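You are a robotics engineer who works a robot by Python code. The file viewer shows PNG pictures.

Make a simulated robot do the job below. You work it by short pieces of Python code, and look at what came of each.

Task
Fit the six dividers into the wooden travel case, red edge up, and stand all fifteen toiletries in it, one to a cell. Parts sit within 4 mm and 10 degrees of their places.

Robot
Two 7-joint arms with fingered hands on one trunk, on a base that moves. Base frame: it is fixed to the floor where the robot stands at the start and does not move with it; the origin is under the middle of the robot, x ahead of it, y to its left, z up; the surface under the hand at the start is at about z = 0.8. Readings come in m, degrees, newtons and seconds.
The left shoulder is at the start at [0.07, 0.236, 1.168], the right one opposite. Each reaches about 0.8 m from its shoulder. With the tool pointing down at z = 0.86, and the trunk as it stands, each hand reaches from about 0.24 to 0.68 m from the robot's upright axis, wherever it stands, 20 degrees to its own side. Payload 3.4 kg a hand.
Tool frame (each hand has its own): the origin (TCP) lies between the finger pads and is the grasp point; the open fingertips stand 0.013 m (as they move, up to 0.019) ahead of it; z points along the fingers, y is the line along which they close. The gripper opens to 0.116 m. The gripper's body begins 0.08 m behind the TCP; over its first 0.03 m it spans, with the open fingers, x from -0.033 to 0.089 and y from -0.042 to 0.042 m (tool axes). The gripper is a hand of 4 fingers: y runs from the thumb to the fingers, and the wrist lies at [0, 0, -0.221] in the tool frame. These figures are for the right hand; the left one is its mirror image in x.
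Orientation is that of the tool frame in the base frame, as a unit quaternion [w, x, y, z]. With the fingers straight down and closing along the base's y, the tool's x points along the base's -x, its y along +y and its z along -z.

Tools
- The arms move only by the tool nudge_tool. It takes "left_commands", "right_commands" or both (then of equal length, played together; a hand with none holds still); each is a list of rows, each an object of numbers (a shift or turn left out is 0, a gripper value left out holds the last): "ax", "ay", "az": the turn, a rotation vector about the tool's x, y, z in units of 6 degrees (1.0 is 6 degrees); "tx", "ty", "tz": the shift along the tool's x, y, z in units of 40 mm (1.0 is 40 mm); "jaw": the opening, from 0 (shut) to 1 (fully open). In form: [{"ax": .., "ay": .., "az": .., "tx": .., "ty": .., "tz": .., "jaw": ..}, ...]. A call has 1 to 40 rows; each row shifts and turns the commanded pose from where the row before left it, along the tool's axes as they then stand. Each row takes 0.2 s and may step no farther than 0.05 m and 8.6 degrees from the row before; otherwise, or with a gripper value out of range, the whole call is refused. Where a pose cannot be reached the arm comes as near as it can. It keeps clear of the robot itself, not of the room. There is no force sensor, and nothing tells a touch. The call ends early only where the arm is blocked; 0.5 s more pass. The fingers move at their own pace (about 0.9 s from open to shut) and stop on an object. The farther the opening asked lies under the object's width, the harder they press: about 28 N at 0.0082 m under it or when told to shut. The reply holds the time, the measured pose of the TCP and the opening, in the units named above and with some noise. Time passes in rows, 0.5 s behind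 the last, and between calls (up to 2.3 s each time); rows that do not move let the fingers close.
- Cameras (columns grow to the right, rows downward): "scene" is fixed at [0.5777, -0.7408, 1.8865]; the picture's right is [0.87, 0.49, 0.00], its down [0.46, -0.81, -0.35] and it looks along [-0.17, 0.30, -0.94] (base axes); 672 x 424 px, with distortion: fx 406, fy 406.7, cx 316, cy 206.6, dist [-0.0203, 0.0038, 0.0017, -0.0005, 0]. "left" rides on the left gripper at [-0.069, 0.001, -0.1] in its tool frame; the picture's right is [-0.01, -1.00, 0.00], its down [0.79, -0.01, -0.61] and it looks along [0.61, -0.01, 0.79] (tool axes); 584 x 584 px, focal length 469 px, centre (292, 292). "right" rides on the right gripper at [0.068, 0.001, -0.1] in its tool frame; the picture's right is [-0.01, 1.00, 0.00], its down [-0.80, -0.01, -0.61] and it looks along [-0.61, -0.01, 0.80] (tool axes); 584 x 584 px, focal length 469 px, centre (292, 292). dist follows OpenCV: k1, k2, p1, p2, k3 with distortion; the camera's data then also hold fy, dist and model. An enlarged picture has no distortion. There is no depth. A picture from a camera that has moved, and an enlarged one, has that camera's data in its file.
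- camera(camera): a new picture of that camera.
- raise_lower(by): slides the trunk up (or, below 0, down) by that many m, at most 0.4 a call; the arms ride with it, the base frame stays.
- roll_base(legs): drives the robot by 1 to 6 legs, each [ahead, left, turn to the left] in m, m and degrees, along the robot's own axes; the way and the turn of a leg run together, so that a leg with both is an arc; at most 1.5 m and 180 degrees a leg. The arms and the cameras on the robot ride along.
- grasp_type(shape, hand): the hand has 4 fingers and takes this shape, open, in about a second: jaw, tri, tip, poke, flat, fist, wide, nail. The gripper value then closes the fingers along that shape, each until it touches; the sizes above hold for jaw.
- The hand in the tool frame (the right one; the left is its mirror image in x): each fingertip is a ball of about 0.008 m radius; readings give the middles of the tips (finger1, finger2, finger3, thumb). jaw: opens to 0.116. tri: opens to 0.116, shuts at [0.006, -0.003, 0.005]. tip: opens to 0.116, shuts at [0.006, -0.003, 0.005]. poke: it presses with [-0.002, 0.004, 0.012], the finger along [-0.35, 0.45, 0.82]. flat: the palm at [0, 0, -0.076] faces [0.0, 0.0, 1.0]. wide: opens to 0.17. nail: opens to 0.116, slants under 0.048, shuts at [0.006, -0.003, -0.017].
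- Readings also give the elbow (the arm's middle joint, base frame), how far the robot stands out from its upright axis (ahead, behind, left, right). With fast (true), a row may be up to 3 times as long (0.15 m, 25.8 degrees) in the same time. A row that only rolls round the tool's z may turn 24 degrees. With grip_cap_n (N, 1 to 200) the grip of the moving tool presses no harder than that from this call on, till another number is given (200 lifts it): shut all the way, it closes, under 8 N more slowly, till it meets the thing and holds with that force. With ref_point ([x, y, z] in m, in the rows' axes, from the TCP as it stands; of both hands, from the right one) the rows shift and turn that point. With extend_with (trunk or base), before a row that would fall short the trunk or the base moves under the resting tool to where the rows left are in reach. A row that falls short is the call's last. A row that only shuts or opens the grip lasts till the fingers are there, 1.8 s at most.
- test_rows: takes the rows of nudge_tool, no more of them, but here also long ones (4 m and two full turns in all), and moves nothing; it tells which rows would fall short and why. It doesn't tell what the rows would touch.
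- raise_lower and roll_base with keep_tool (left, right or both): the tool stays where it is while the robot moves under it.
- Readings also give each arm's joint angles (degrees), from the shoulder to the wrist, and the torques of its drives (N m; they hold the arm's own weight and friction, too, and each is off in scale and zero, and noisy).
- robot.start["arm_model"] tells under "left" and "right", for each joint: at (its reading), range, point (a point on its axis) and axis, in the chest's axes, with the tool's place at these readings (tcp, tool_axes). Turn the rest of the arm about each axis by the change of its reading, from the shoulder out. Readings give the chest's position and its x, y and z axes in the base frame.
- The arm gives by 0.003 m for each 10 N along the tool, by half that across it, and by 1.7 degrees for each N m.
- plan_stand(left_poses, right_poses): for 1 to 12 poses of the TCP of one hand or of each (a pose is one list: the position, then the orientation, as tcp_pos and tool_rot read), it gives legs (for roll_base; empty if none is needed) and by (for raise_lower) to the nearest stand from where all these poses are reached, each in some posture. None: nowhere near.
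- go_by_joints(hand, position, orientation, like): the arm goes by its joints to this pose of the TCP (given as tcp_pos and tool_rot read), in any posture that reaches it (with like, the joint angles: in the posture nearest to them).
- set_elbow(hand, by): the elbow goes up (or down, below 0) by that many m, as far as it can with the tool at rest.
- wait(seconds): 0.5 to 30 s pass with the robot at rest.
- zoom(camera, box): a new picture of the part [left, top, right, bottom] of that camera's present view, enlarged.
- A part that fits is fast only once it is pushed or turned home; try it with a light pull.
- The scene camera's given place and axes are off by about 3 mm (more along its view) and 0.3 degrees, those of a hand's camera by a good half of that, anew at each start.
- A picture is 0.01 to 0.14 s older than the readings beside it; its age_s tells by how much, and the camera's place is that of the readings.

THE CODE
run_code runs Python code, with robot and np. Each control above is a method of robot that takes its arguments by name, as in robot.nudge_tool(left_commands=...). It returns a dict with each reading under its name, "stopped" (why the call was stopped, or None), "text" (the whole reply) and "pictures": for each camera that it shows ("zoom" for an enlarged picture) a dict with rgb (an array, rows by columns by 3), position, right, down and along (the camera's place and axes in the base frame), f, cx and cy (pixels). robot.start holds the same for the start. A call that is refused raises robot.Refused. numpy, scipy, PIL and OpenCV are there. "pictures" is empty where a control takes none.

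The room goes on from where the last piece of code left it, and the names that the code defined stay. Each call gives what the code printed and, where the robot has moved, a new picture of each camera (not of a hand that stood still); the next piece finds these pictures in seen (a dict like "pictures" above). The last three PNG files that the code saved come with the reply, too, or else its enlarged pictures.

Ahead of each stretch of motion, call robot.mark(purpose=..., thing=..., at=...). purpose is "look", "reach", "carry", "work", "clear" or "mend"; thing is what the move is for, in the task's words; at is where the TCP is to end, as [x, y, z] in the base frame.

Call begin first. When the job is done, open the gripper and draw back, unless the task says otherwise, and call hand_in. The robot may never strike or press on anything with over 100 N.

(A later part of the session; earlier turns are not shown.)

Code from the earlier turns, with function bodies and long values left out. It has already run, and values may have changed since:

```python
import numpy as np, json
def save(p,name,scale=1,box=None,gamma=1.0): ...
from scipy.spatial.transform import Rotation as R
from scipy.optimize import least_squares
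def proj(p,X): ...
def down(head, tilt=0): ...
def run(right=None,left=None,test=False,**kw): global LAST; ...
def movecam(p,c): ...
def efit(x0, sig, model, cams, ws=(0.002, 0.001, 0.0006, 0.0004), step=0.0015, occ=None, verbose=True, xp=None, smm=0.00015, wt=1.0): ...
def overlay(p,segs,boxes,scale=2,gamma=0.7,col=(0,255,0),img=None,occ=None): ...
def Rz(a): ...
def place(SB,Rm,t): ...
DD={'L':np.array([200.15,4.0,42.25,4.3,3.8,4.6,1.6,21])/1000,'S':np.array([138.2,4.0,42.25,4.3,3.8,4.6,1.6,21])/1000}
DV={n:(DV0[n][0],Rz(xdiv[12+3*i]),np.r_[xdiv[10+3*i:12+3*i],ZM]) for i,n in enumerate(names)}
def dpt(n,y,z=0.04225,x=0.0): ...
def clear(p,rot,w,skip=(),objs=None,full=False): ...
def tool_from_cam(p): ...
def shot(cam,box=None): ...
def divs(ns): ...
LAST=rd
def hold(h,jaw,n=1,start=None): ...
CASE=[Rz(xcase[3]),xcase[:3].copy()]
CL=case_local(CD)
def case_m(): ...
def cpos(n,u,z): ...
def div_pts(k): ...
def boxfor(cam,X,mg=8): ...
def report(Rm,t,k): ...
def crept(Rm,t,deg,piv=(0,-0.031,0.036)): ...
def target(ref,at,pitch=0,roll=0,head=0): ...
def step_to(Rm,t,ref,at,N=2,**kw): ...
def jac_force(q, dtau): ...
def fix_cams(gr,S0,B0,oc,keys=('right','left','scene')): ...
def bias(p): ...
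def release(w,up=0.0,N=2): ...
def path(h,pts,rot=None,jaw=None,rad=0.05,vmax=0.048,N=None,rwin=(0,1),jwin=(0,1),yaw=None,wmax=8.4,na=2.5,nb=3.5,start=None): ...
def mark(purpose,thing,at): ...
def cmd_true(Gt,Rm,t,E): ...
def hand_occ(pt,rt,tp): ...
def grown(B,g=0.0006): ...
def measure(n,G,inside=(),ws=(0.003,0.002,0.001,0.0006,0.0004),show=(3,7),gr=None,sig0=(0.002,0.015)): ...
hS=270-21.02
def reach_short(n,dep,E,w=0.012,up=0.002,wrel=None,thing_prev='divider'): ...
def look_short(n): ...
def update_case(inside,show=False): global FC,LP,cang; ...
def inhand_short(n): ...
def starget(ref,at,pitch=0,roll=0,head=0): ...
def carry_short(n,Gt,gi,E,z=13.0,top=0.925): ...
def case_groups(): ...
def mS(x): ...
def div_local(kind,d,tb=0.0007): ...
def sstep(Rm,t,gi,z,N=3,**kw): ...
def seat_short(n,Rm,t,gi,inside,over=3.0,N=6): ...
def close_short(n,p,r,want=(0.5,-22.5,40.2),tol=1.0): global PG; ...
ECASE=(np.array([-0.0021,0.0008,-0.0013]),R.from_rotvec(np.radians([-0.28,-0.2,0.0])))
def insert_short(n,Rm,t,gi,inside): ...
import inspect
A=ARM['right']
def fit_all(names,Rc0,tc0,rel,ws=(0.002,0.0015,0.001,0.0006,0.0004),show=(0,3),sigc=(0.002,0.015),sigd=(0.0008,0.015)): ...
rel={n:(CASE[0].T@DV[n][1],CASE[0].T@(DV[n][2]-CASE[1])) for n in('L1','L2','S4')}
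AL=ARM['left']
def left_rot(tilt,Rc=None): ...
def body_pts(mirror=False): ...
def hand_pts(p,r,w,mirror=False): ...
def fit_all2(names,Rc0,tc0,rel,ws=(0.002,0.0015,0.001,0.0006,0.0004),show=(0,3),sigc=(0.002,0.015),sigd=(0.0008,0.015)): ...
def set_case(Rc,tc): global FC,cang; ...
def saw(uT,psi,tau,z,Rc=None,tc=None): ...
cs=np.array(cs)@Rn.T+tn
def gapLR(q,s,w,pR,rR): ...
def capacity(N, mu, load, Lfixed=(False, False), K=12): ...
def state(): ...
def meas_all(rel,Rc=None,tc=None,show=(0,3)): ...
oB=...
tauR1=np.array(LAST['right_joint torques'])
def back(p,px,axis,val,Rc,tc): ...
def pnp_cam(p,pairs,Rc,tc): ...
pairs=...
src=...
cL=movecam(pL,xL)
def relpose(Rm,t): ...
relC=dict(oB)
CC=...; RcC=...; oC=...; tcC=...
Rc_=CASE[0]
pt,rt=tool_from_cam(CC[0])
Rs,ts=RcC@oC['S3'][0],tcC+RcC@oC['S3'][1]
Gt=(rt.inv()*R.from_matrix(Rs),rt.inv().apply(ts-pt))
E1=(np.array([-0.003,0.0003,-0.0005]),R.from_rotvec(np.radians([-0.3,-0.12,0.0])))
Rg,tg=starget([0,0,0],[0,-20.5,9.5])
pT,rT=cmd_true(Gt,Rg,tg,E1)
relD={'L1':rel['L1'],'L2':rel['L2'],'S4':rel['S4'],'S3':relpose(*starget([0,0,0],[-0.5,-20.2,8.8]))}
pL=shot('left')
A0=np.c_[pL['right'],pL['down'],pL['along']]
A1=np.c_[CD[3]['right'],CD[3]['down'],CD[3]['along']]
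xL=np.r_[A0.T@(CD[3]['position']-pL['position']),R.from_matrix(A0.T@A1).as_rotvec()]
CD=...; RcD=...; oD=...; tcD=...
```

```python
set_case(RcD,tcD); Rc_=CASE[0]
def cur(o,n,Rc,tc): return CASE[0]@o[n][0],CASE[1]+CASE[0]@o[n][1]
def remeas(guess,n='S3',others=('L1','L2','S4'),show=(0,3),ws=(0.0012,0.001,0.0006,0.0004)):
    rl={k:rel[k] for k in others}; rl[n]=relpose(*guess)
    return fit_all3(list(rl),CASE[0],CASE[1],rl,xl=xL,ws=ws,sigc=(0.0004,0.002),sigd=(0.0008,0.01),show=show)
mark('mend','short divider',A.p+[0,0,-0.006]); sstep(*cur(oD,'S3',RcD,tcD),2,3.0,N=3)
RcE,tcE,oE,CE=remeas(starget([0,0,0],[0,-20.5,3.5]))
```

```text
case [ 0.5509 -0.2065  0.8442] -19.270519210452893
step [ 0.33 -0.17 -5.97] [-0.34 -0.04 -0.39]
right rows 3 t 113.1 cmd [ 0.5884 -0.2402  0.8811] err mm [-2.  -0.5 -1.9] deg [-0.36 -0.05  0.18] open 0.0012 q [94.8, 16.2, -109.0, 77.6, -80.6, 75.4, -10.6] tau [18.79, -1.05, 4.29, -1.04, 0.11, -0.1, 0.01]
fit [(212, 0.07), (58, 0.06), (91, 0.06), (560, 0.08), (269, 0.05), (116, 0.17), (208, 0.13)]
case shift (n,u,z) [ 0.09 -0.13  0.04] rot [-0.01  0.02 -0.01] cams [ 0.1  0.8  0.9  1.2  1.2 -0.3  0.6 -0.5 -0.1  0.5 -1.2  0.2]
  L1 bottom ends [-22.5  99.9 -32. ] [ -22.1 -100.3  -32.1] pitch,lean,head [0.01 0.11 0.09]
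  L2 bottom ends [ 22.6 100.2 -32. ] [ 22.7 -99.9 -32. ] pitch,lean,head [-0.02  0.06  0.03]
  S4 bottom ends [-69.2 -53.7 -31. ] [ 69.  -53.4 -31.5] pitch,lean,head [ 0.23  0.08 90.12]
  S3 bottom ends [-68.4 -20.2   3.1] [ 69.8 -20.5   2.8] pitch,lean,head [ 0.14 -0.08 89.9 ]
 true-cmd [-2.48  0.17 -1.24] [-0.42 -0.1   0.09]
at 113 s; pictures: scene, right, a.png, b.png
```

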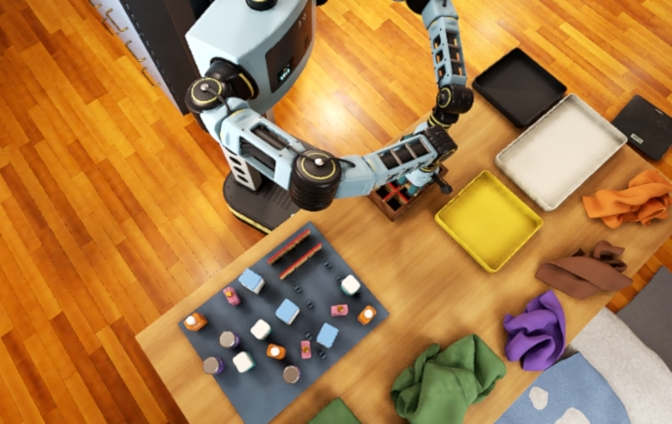

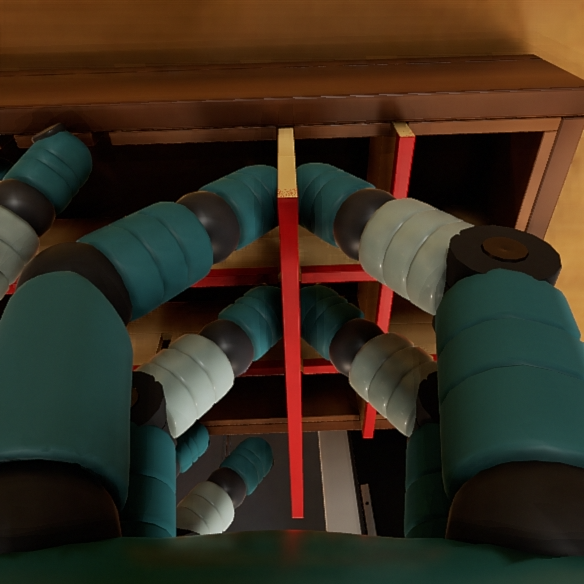

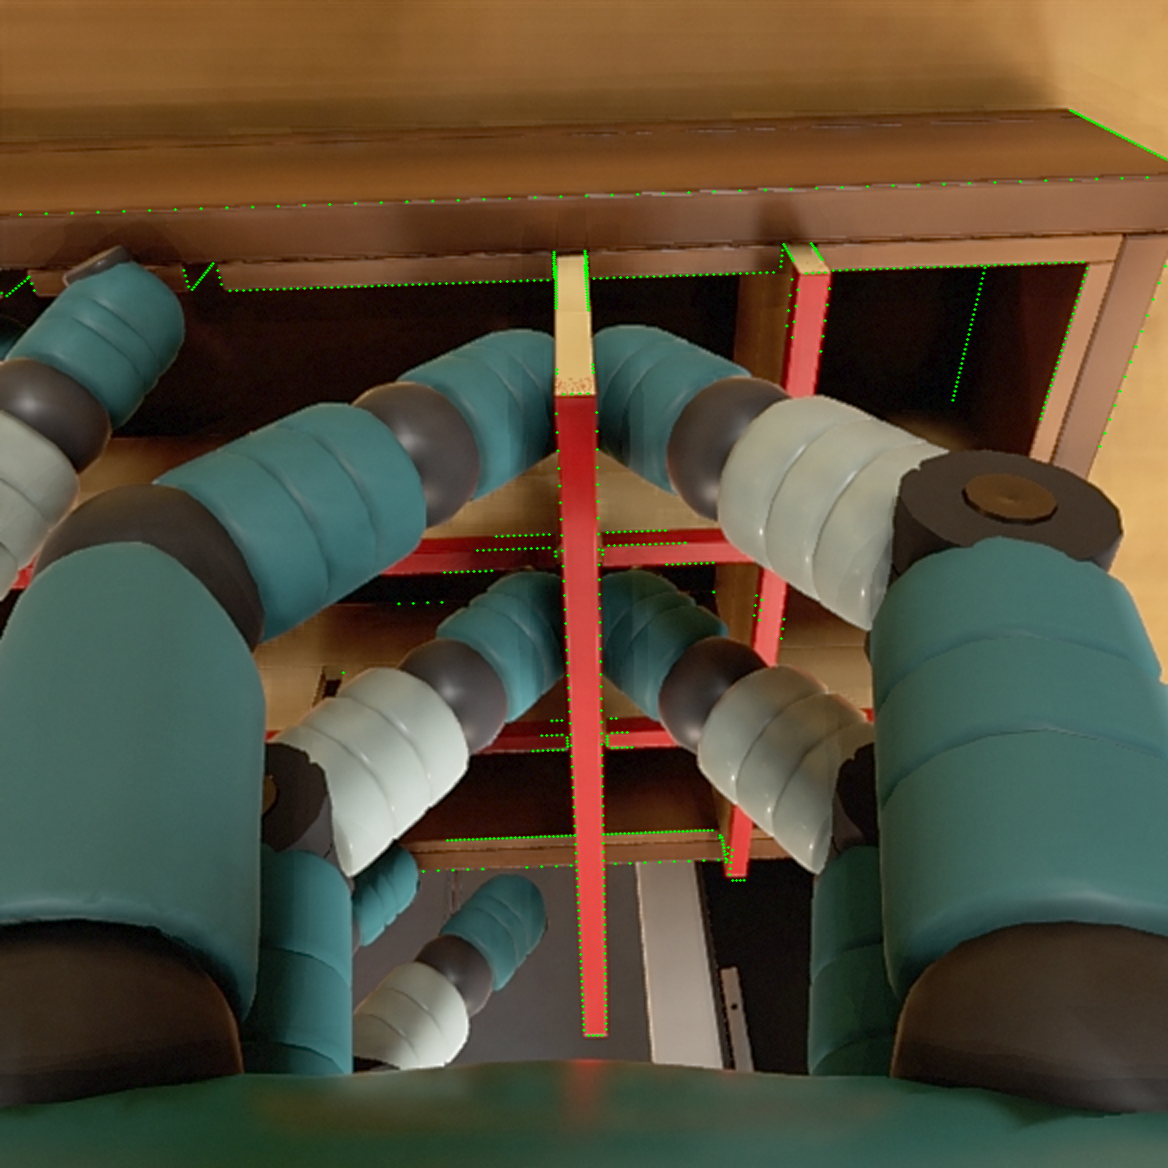

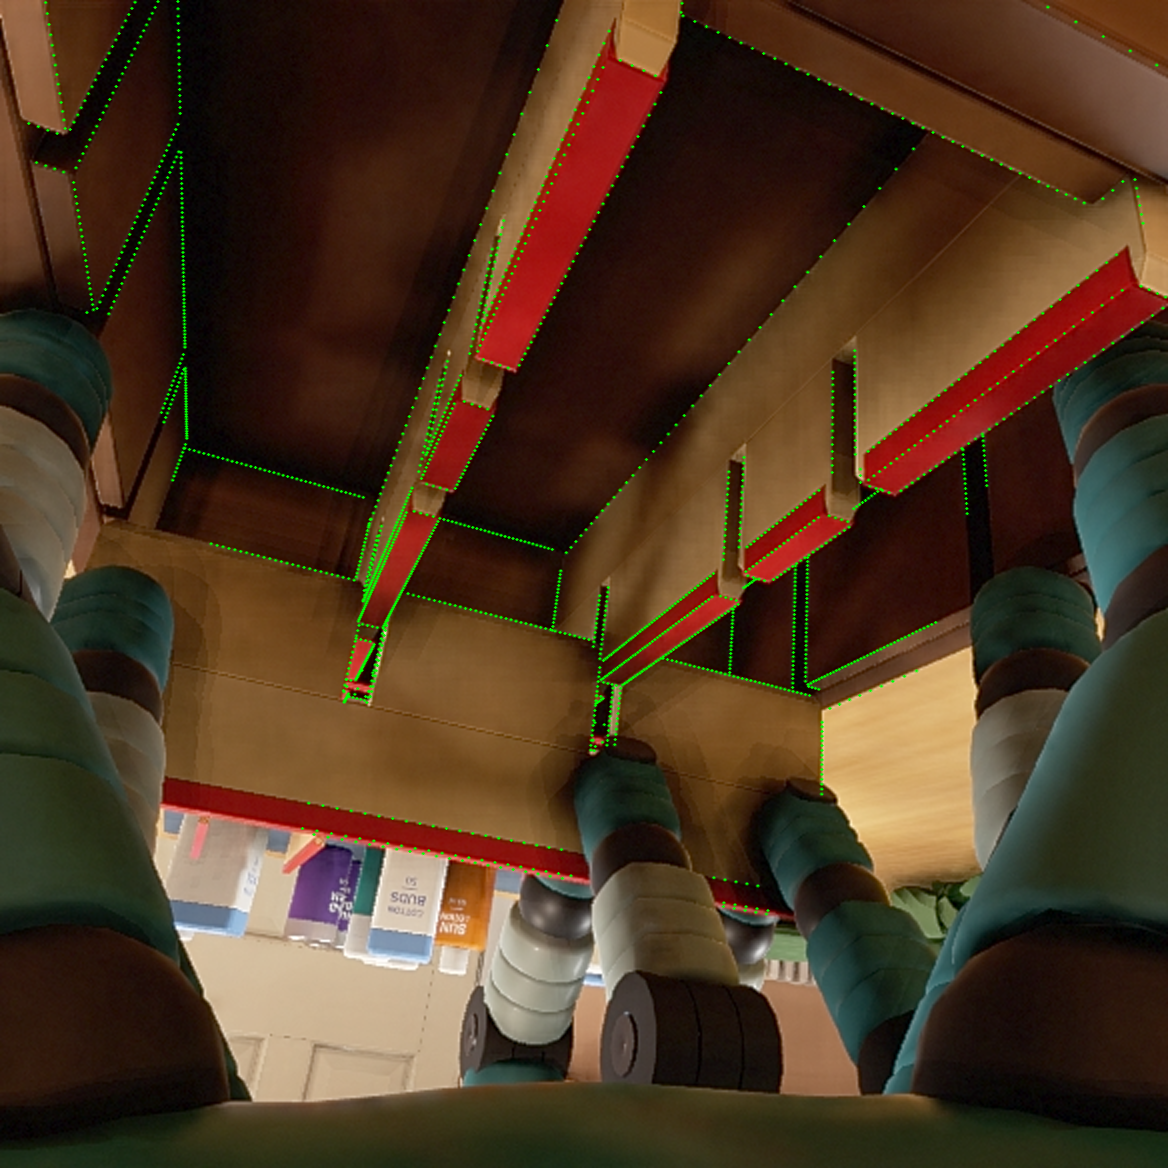

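```python
tauR1=np.array(LAST['right_joint torques'])
mark('mend','short divider',A.p+[0,0,-0.011]); step_to(*cur(oE,'S3',RcE,tcE),[0,0,0],[0.1,-20.45,-8.3],N=4,head=90)
print('force',jac_force(LAST['right_joint angles'],np.array(LAST['right_joint torques'])-tauR1)@CASE[0])
RcE,tcE,oE,CE=remeas(starget([0,0,0],[0.1,-20.5,-8.0]))
```

```text
step [ -0.66   0.14 -11.12] [ 0.03 -0.16  0.1 ]
right rows 4 t 114.3 cmd [ 0.5877 -0.24    0.87  ] err mm [-2.3 -0.5 -2.1] deg [-0.39  0.11  0.08] open 0.0012 q [93.9, 16.0, -109.5, 77.5, -81.3, 74.5, -10.4] tau [17.62, -0.32, 4.11, -0.45, -0.03, -0.12, -0.02]
force [-0.0672  0.0054  1.7153]
fit [(171, 0.08), (49, 0.08), (80, 0.07), (480, 0.09), (204, 0.07), (109, 0.15), (199, 0.12)]
case shift (n,u,z) [ 0.17 -0.18  0.11] rot [-0.03  0.09  0.03] cams [ 0.3  1.   1.8  4.1  0.4 -0.1  0.6 -0.4 -0.   1.1 -0.7 -0.6]
  L1 bottom ends [-22.3 100.1 -32.1] [ -22.6 -100.   -29.9] pitch,lean,head [-0.62  0.22 -0.09]
  L2 bottom ends [ 22.6 100.4 -31.8] [ 22.5 -99.7 -32.1] pitch,lean,head [ 0.09  0.23 -0.02]
  S4 bottom ends [-69.3 -52.9 -32.8] [ 68.9 -53.  -32.5] pitch,lean,head [-0.1   0.15 89.98]
  S3 bottom ends [-69.3 -20.5  -7. ] [ 68.9 -20.6  -7.2] pitch,lean,head [ 0.11 -0.08 89.98]
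 true-cmd [-3.73  0.49 -2.78] [-0.54 -0.07  0.09]
at 114 s; pictures: scene, right, a.png, b.png
```

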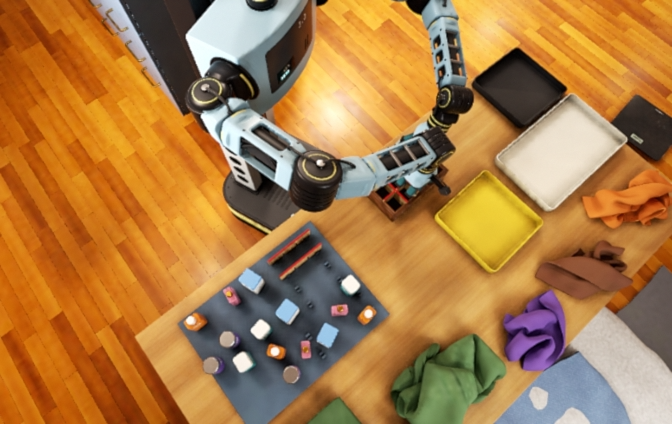

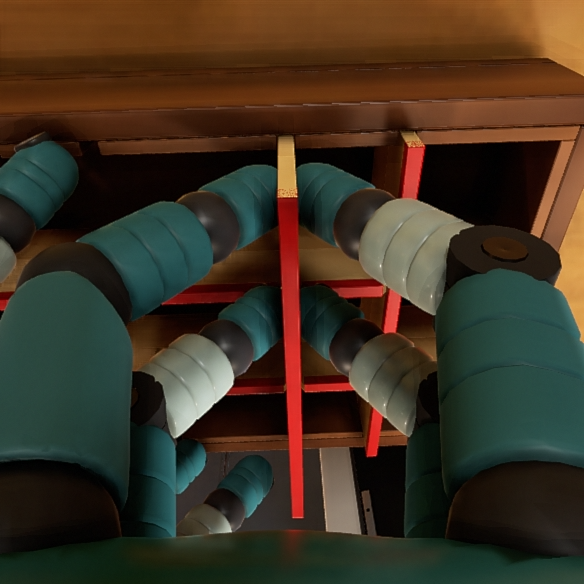

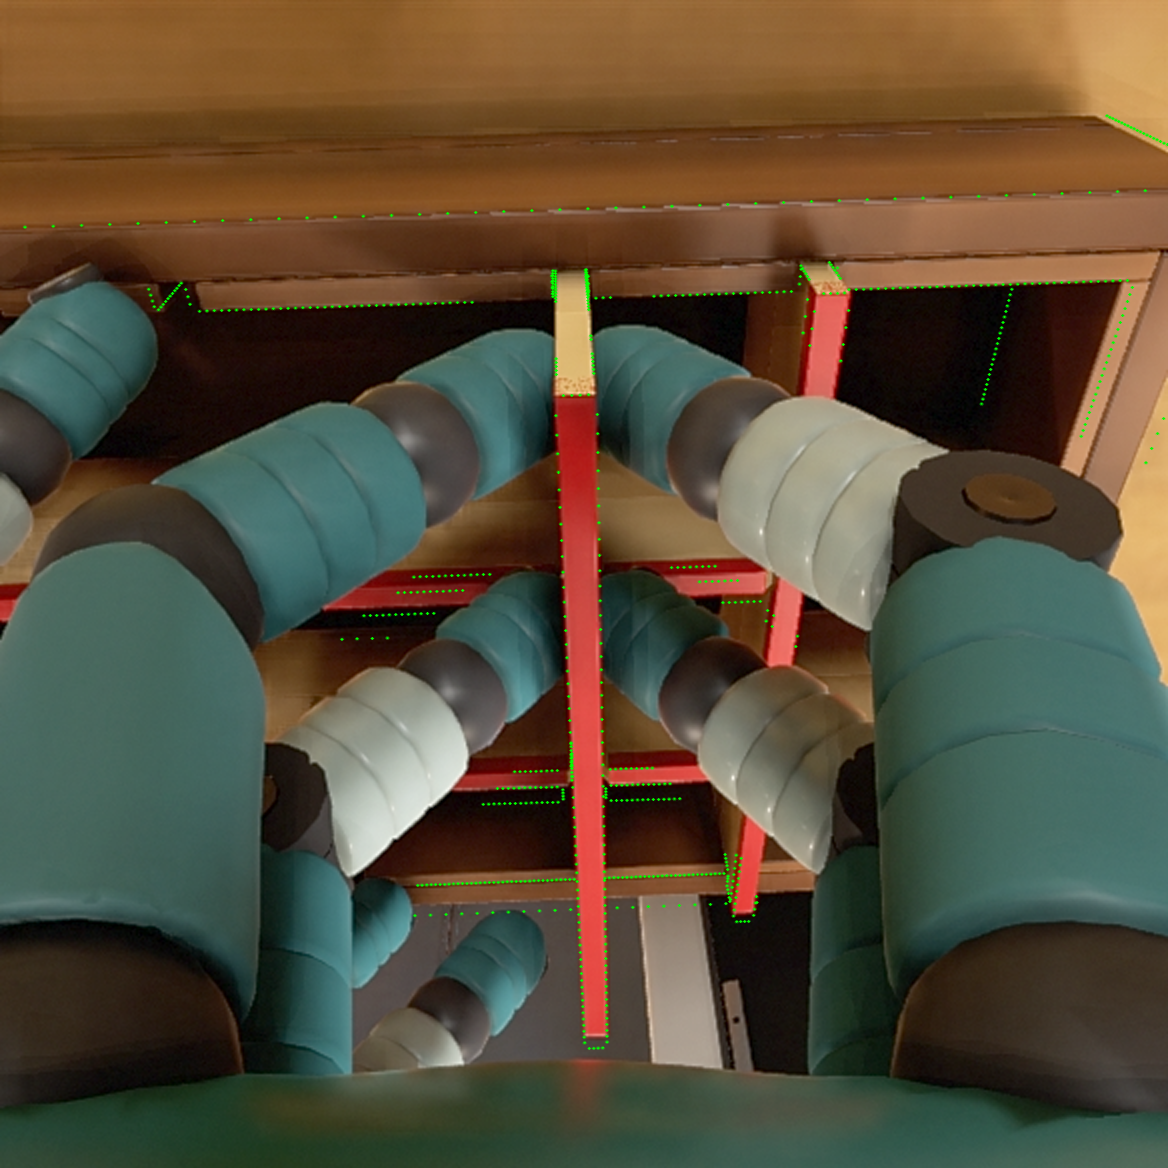

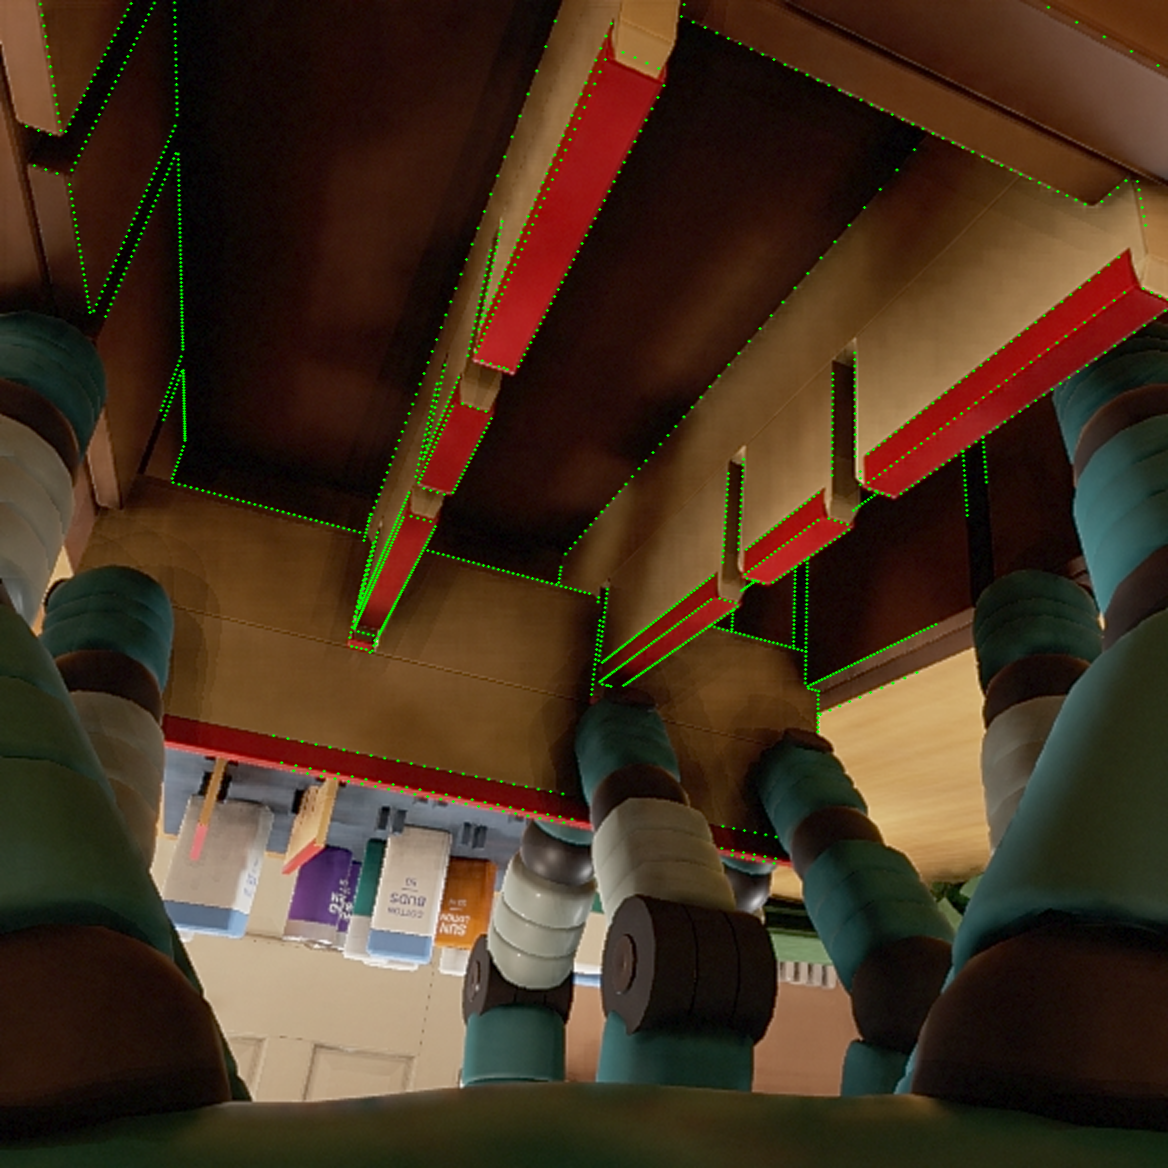

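```python
mark('clear','short divider',A.p); run(hold('right',0.012/0.116))
RcE,tcE,oE,CE=remeas(starget([0,0,0],[0.0,-20.5,-32.0]),ws=(0.002,0.0015,0.001,0.0006,0.0004))
```

```text
right rows 1 t 115.8 cmd [ 0.5877 -0.24    0.87  ] err mm [-1.7 -0.9 -1.8] deg [-0.39  0.11  0.08] open 0.0114 q [93.8, 16.0, -109.6, 77.4, -81.4, 74.4, -10.5] tau [18.54, -0.63, 3.91, -1.04, 0.11, -0.07, -0.01]
fit [(272, 0.09), (41, 0.05), (180, 0.07), (590, 0.09), (330, 0.07), (102, 0.16), (192, 0.12)]
case shift (n,u,z) [ 0.07 -0.03 -0.09] rot [0.02 0.03 0.04] cams [-0.1  1.5 -0.6  1.9  0.8  0.2  0.8 -0.6 -0.2  0.7 -1.9 -0.3]
  L1 bottom ends [-22.3 100.  -31.9] [ -22.4 -100.2  -32. ] pitch,lean,head [ 0.02  0.07 -0.01]
  L2 bottom ends [ 22.9  99.9 -32. ] [  22.5 -100.2  -32. ] pitch,lean,head [-0.01  0.09 -0.11]
  S4 bottom ends [-69.3 -53.2 -32. ] [ 68.9 -53.3 -32.1] pitch,lean,head [ 0.04  0.11 89.95]
  S3 bottom ends [-69.  -20.4 -32. ] [ 69.2 -20.5 -32. ] pitch,lean,head [-0.    0.21 89.96]
 true-cmd [-2.21  0.29 -0.86] [-0.45  0.12  0.12]
at 116 s; pictures: scene, right, a.png, b.png
```

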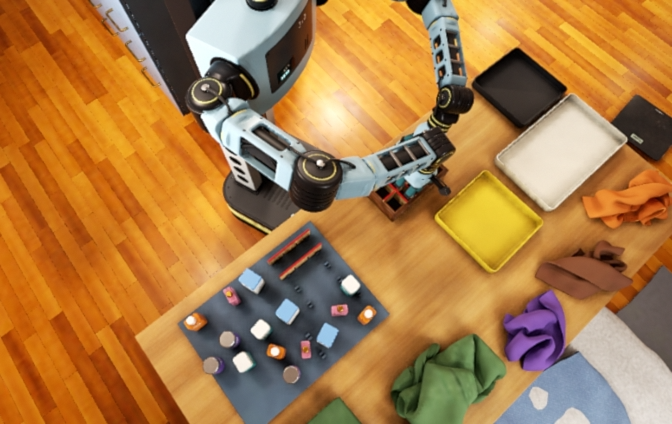

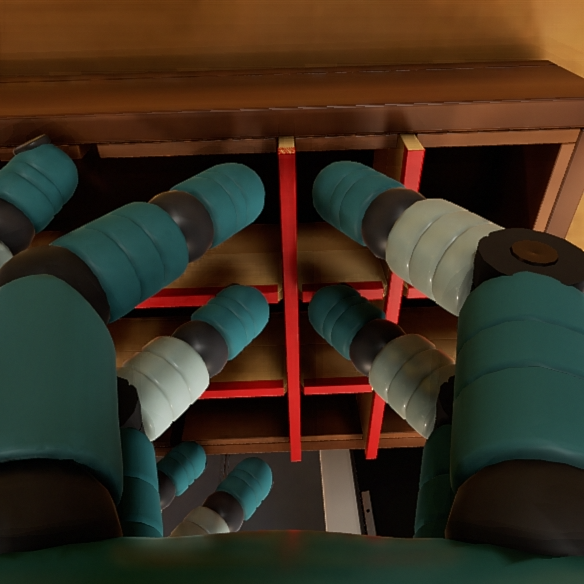

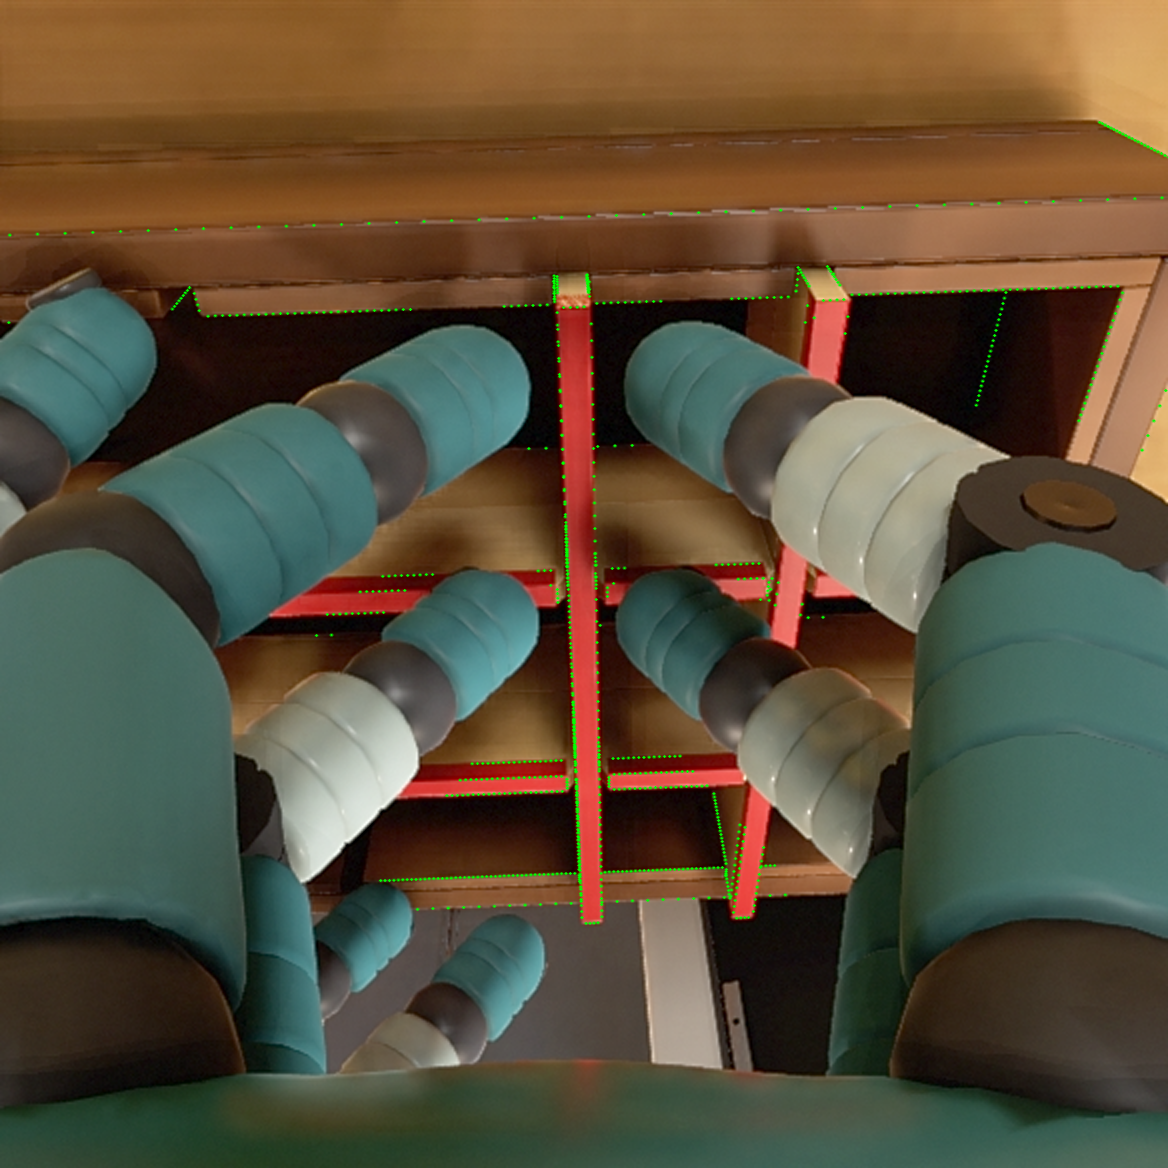

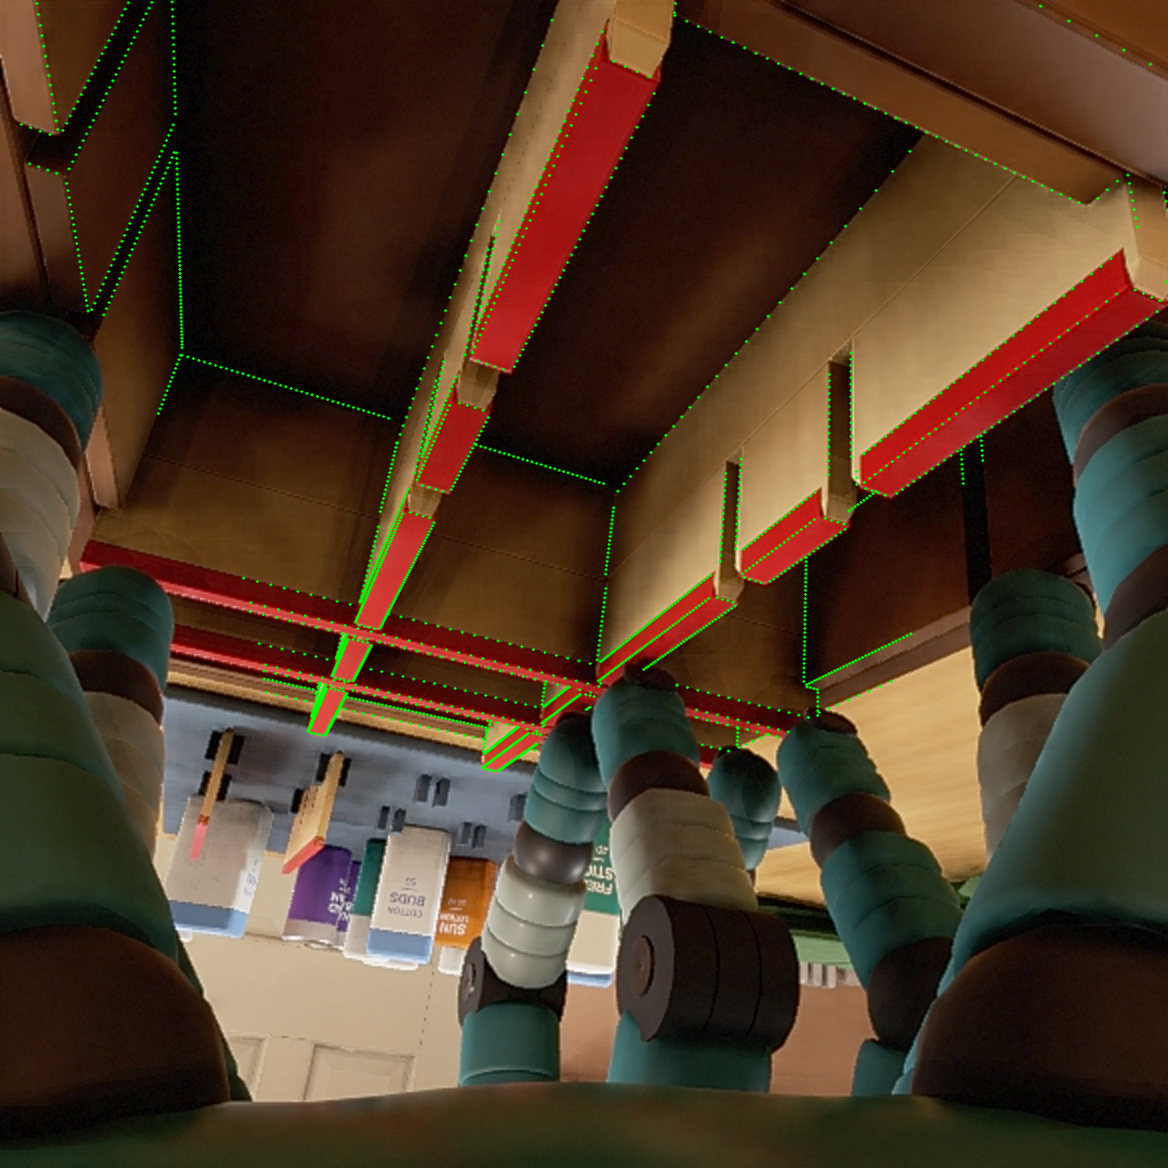

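```python
INSIDE=['L1','L2','S4']; set_case(RcE,tcE); INSIDE=['L1','L2','S4','S3']
for n in INSIDE: DV[n]=(DV[n][0],*cur(oE,n,RcE,tcE))
print(hS,ECASE[0],np.degrees(ECASE[1].as_rotvec()))
Rc_=CASE[0]; n='S2'; dep=0.010; w=0.012
g=dpt(n,-0.0225,0.0422-dep+0.005); gc=g-np.array([-1.2,0,0])/1000; rot=R.from_rotvec(np.radians([0.15,0.05,-0.1]))*down(hS)
pr=path('right',[np.r_[A.p[:2],0.905],np.r_[gc[:2],0.905],gc],rot,jaw=w/0.116,rad=[(0.02,0.06),(0.05,0.03)],rwin=(0.08,0.8),nb=6)
pO=cpos(0,0.24,0.131)+[0.002,-0.002,0]; rO=left_rot(15)
pl=path('left',[AL.p+[0,0,0.052]+Rc_@[0,0.012,0],pO],rO,rad=[(0.02,0.06)],rwin=(0.2,1.0),N=len(pr)-2,na=3,nb=4); pl+=[pl[-1]]*2
for (q,s,j),(ql,sl,jl) in zip(pr,pl):
    X,Rr=hand_pts(ql,sl,0.116,True)
    print(round(1000*clear(q,s,j*0.116)[0],1),gapLR(ql,sl,0.116,q,s),round(1000*clear(ql,sl,0.116)[0],1) if np.linalg.norm((ql-CASE[1])[:2])<0.2 else '',round((np.linalg.norm(X[:,None]-cs[None],axis=2)-Rr[:,None]).min()*1000,1))
run(pr,pl,test=True)
```

```text
case [ 0.5509 -0.2066  0.8442] -19.23258595509187
248.98 [-0.0021  0.0008 -0.0013] [-0.28 -0.2   0.  ]
12.1 21.1 3.8 -4.5
31.7 39.4 8.6 5.5
36.7 64.1 17.6 11.2
37.7 91.1 27.0 25.3
37.6 126.1 36.8 37.2
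44.9 167.0 49.5 51.2
62.9 212.3 64.6 66.5
85.8 260.2 79.6 78.5
62.4 309.6 90.7 92.7
45.3 358.9 101.4 105.7
40.2 404.5 115.0 119.6
40.2 450.8  135.5
40.5 493.9  150.7
36.5 538.0  161.9
19.0 561.2  168.9
4.1 563.3  171.2
2.8 562.9  171.2
2.8 562.8  171.2
every row is in reach
left fingertips at the last pose, as now bent (base frame): [[0.572, 0.056, 0.966], [0.561, 0.022, 0.977], [0.685, -0.021, 0.976], [0.697, 0.013, 0.966]]
right fingertips at the last pose, as now bent (base frame): [[0.397, -0.595, 0.841], [0.412, -0.56, 0.842], [0.437, -0.57, 0.841], [0.423, -0.605, 0.842]]
at 116 s; pictures: scene
```

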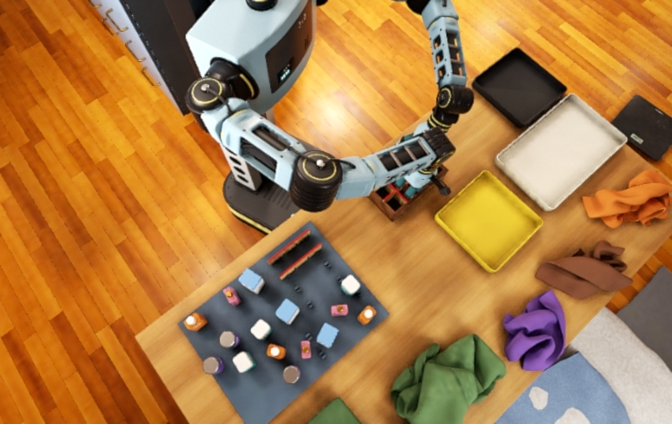

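```python
mark('reach','short divider',g); run(pr,pl)
p,r=look_short('S2')
# the left camera's new place, from the case
gl=[shot('left',[165,170,425,430]),shot('left',[220,220,370,370])]
S0,Bc=case_m(); Sd,Bd=divs(INSIDE); gs=[shot('scene',[348,130,460,200]),shot('scene',[348,160,460,230])]
def mdl(x):
    T=Rz(x[2]); f=lambda Rm,t:(T@Rm,CASE[1]+[x[0],x[1],0]+T@(t-CASE[1])); S,B=place(CL,*f(*CASE)); S=[S]
    for k in INSIDE: s_,b_=place(div_local(DV[k][0],DD[DV[k][0]]),*f(*DV[k][1:])); S.append(s_); B=B+b_
    return np.concatenate(S),B
oc=hand_occ(A.p,A.r,np.array(LAST['right_fingertips']))
x,sd=efit(np.zeros(9),[.0007,.0007,.004]+[.002]*3+[.003]*3,mdl,lambda x:[movecam(q,x[3:]) for q in gl]+gs,ws=(0.003,0.002,0.001,0.0006,0.0004),occ=oc,step=0.003)
print(np.round(x*1000,2)); cL=movecam(gl[0],x[3:]); save(overlay(cL,*mdl(x),occ=oc),'b'); save(overlay(gs[1],*mdl(x),occ=oc),'c')
print({k:np.round(gl[0][k]-gl[1][k],4) for k in('position','right','down','along')})
```

```text
right rows 18 t 120.6 cmd [ 0.4184 -0.582   0.8468] err mm [-1.2  0.7  1.3] deg [-0.12  0.11 -0.07] open 0.0124 q [105.8, 96.4, -124.2, 123.5, -101.9, 75.7, 50.4] tau [5.65, -2.17, 4.03, 1.25, 0.14, 0.01, 0.06]
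left rows 18 t 120.6 cmd [0.632  0.018  0.9752] err mm [-0.9  1.6 -0.4] deg [-0.09 -0.1   0.28] open 0.1158 q [90.9, 40.9, -87.4, 71.9, -75.7, 89.9, 12.2] tau [13.35, -0.09, 6.24, -0.71, 0.07, 0.1, 0.23]
fit [(120, 0.06), (44, 0.04), (46, 0.03)]
cam corr [ 0.08  1.03  0.87 -0.89  0.74 -0.69] true-cmd mm [-1.4   1.01  1.71] deg [-0.06  0.07 -0.04]
TCP in divider axes [ -0.545  -21.6284  38.9102] clear {'S2': 3.0, 'S1': 15.3, 'buds2': 41.0, 'buds1': 54.8}
fit [(1013, 0.09), (493, 0.07), (976, 0.14), (834, 0.14)]
[-0.08 -0.06 -0.29  0.58 -1.12  0.23  0.72  1.43  1.6 ]
{'position': array([0., 0., 0.]), 'right': array([0., 0., 0.]), 'down': array([0., 0., 0.]), 'along': array([0., 0., 0.])}
at 121 s; pictures: scene, right, left, a.png, b.png, c.png
```

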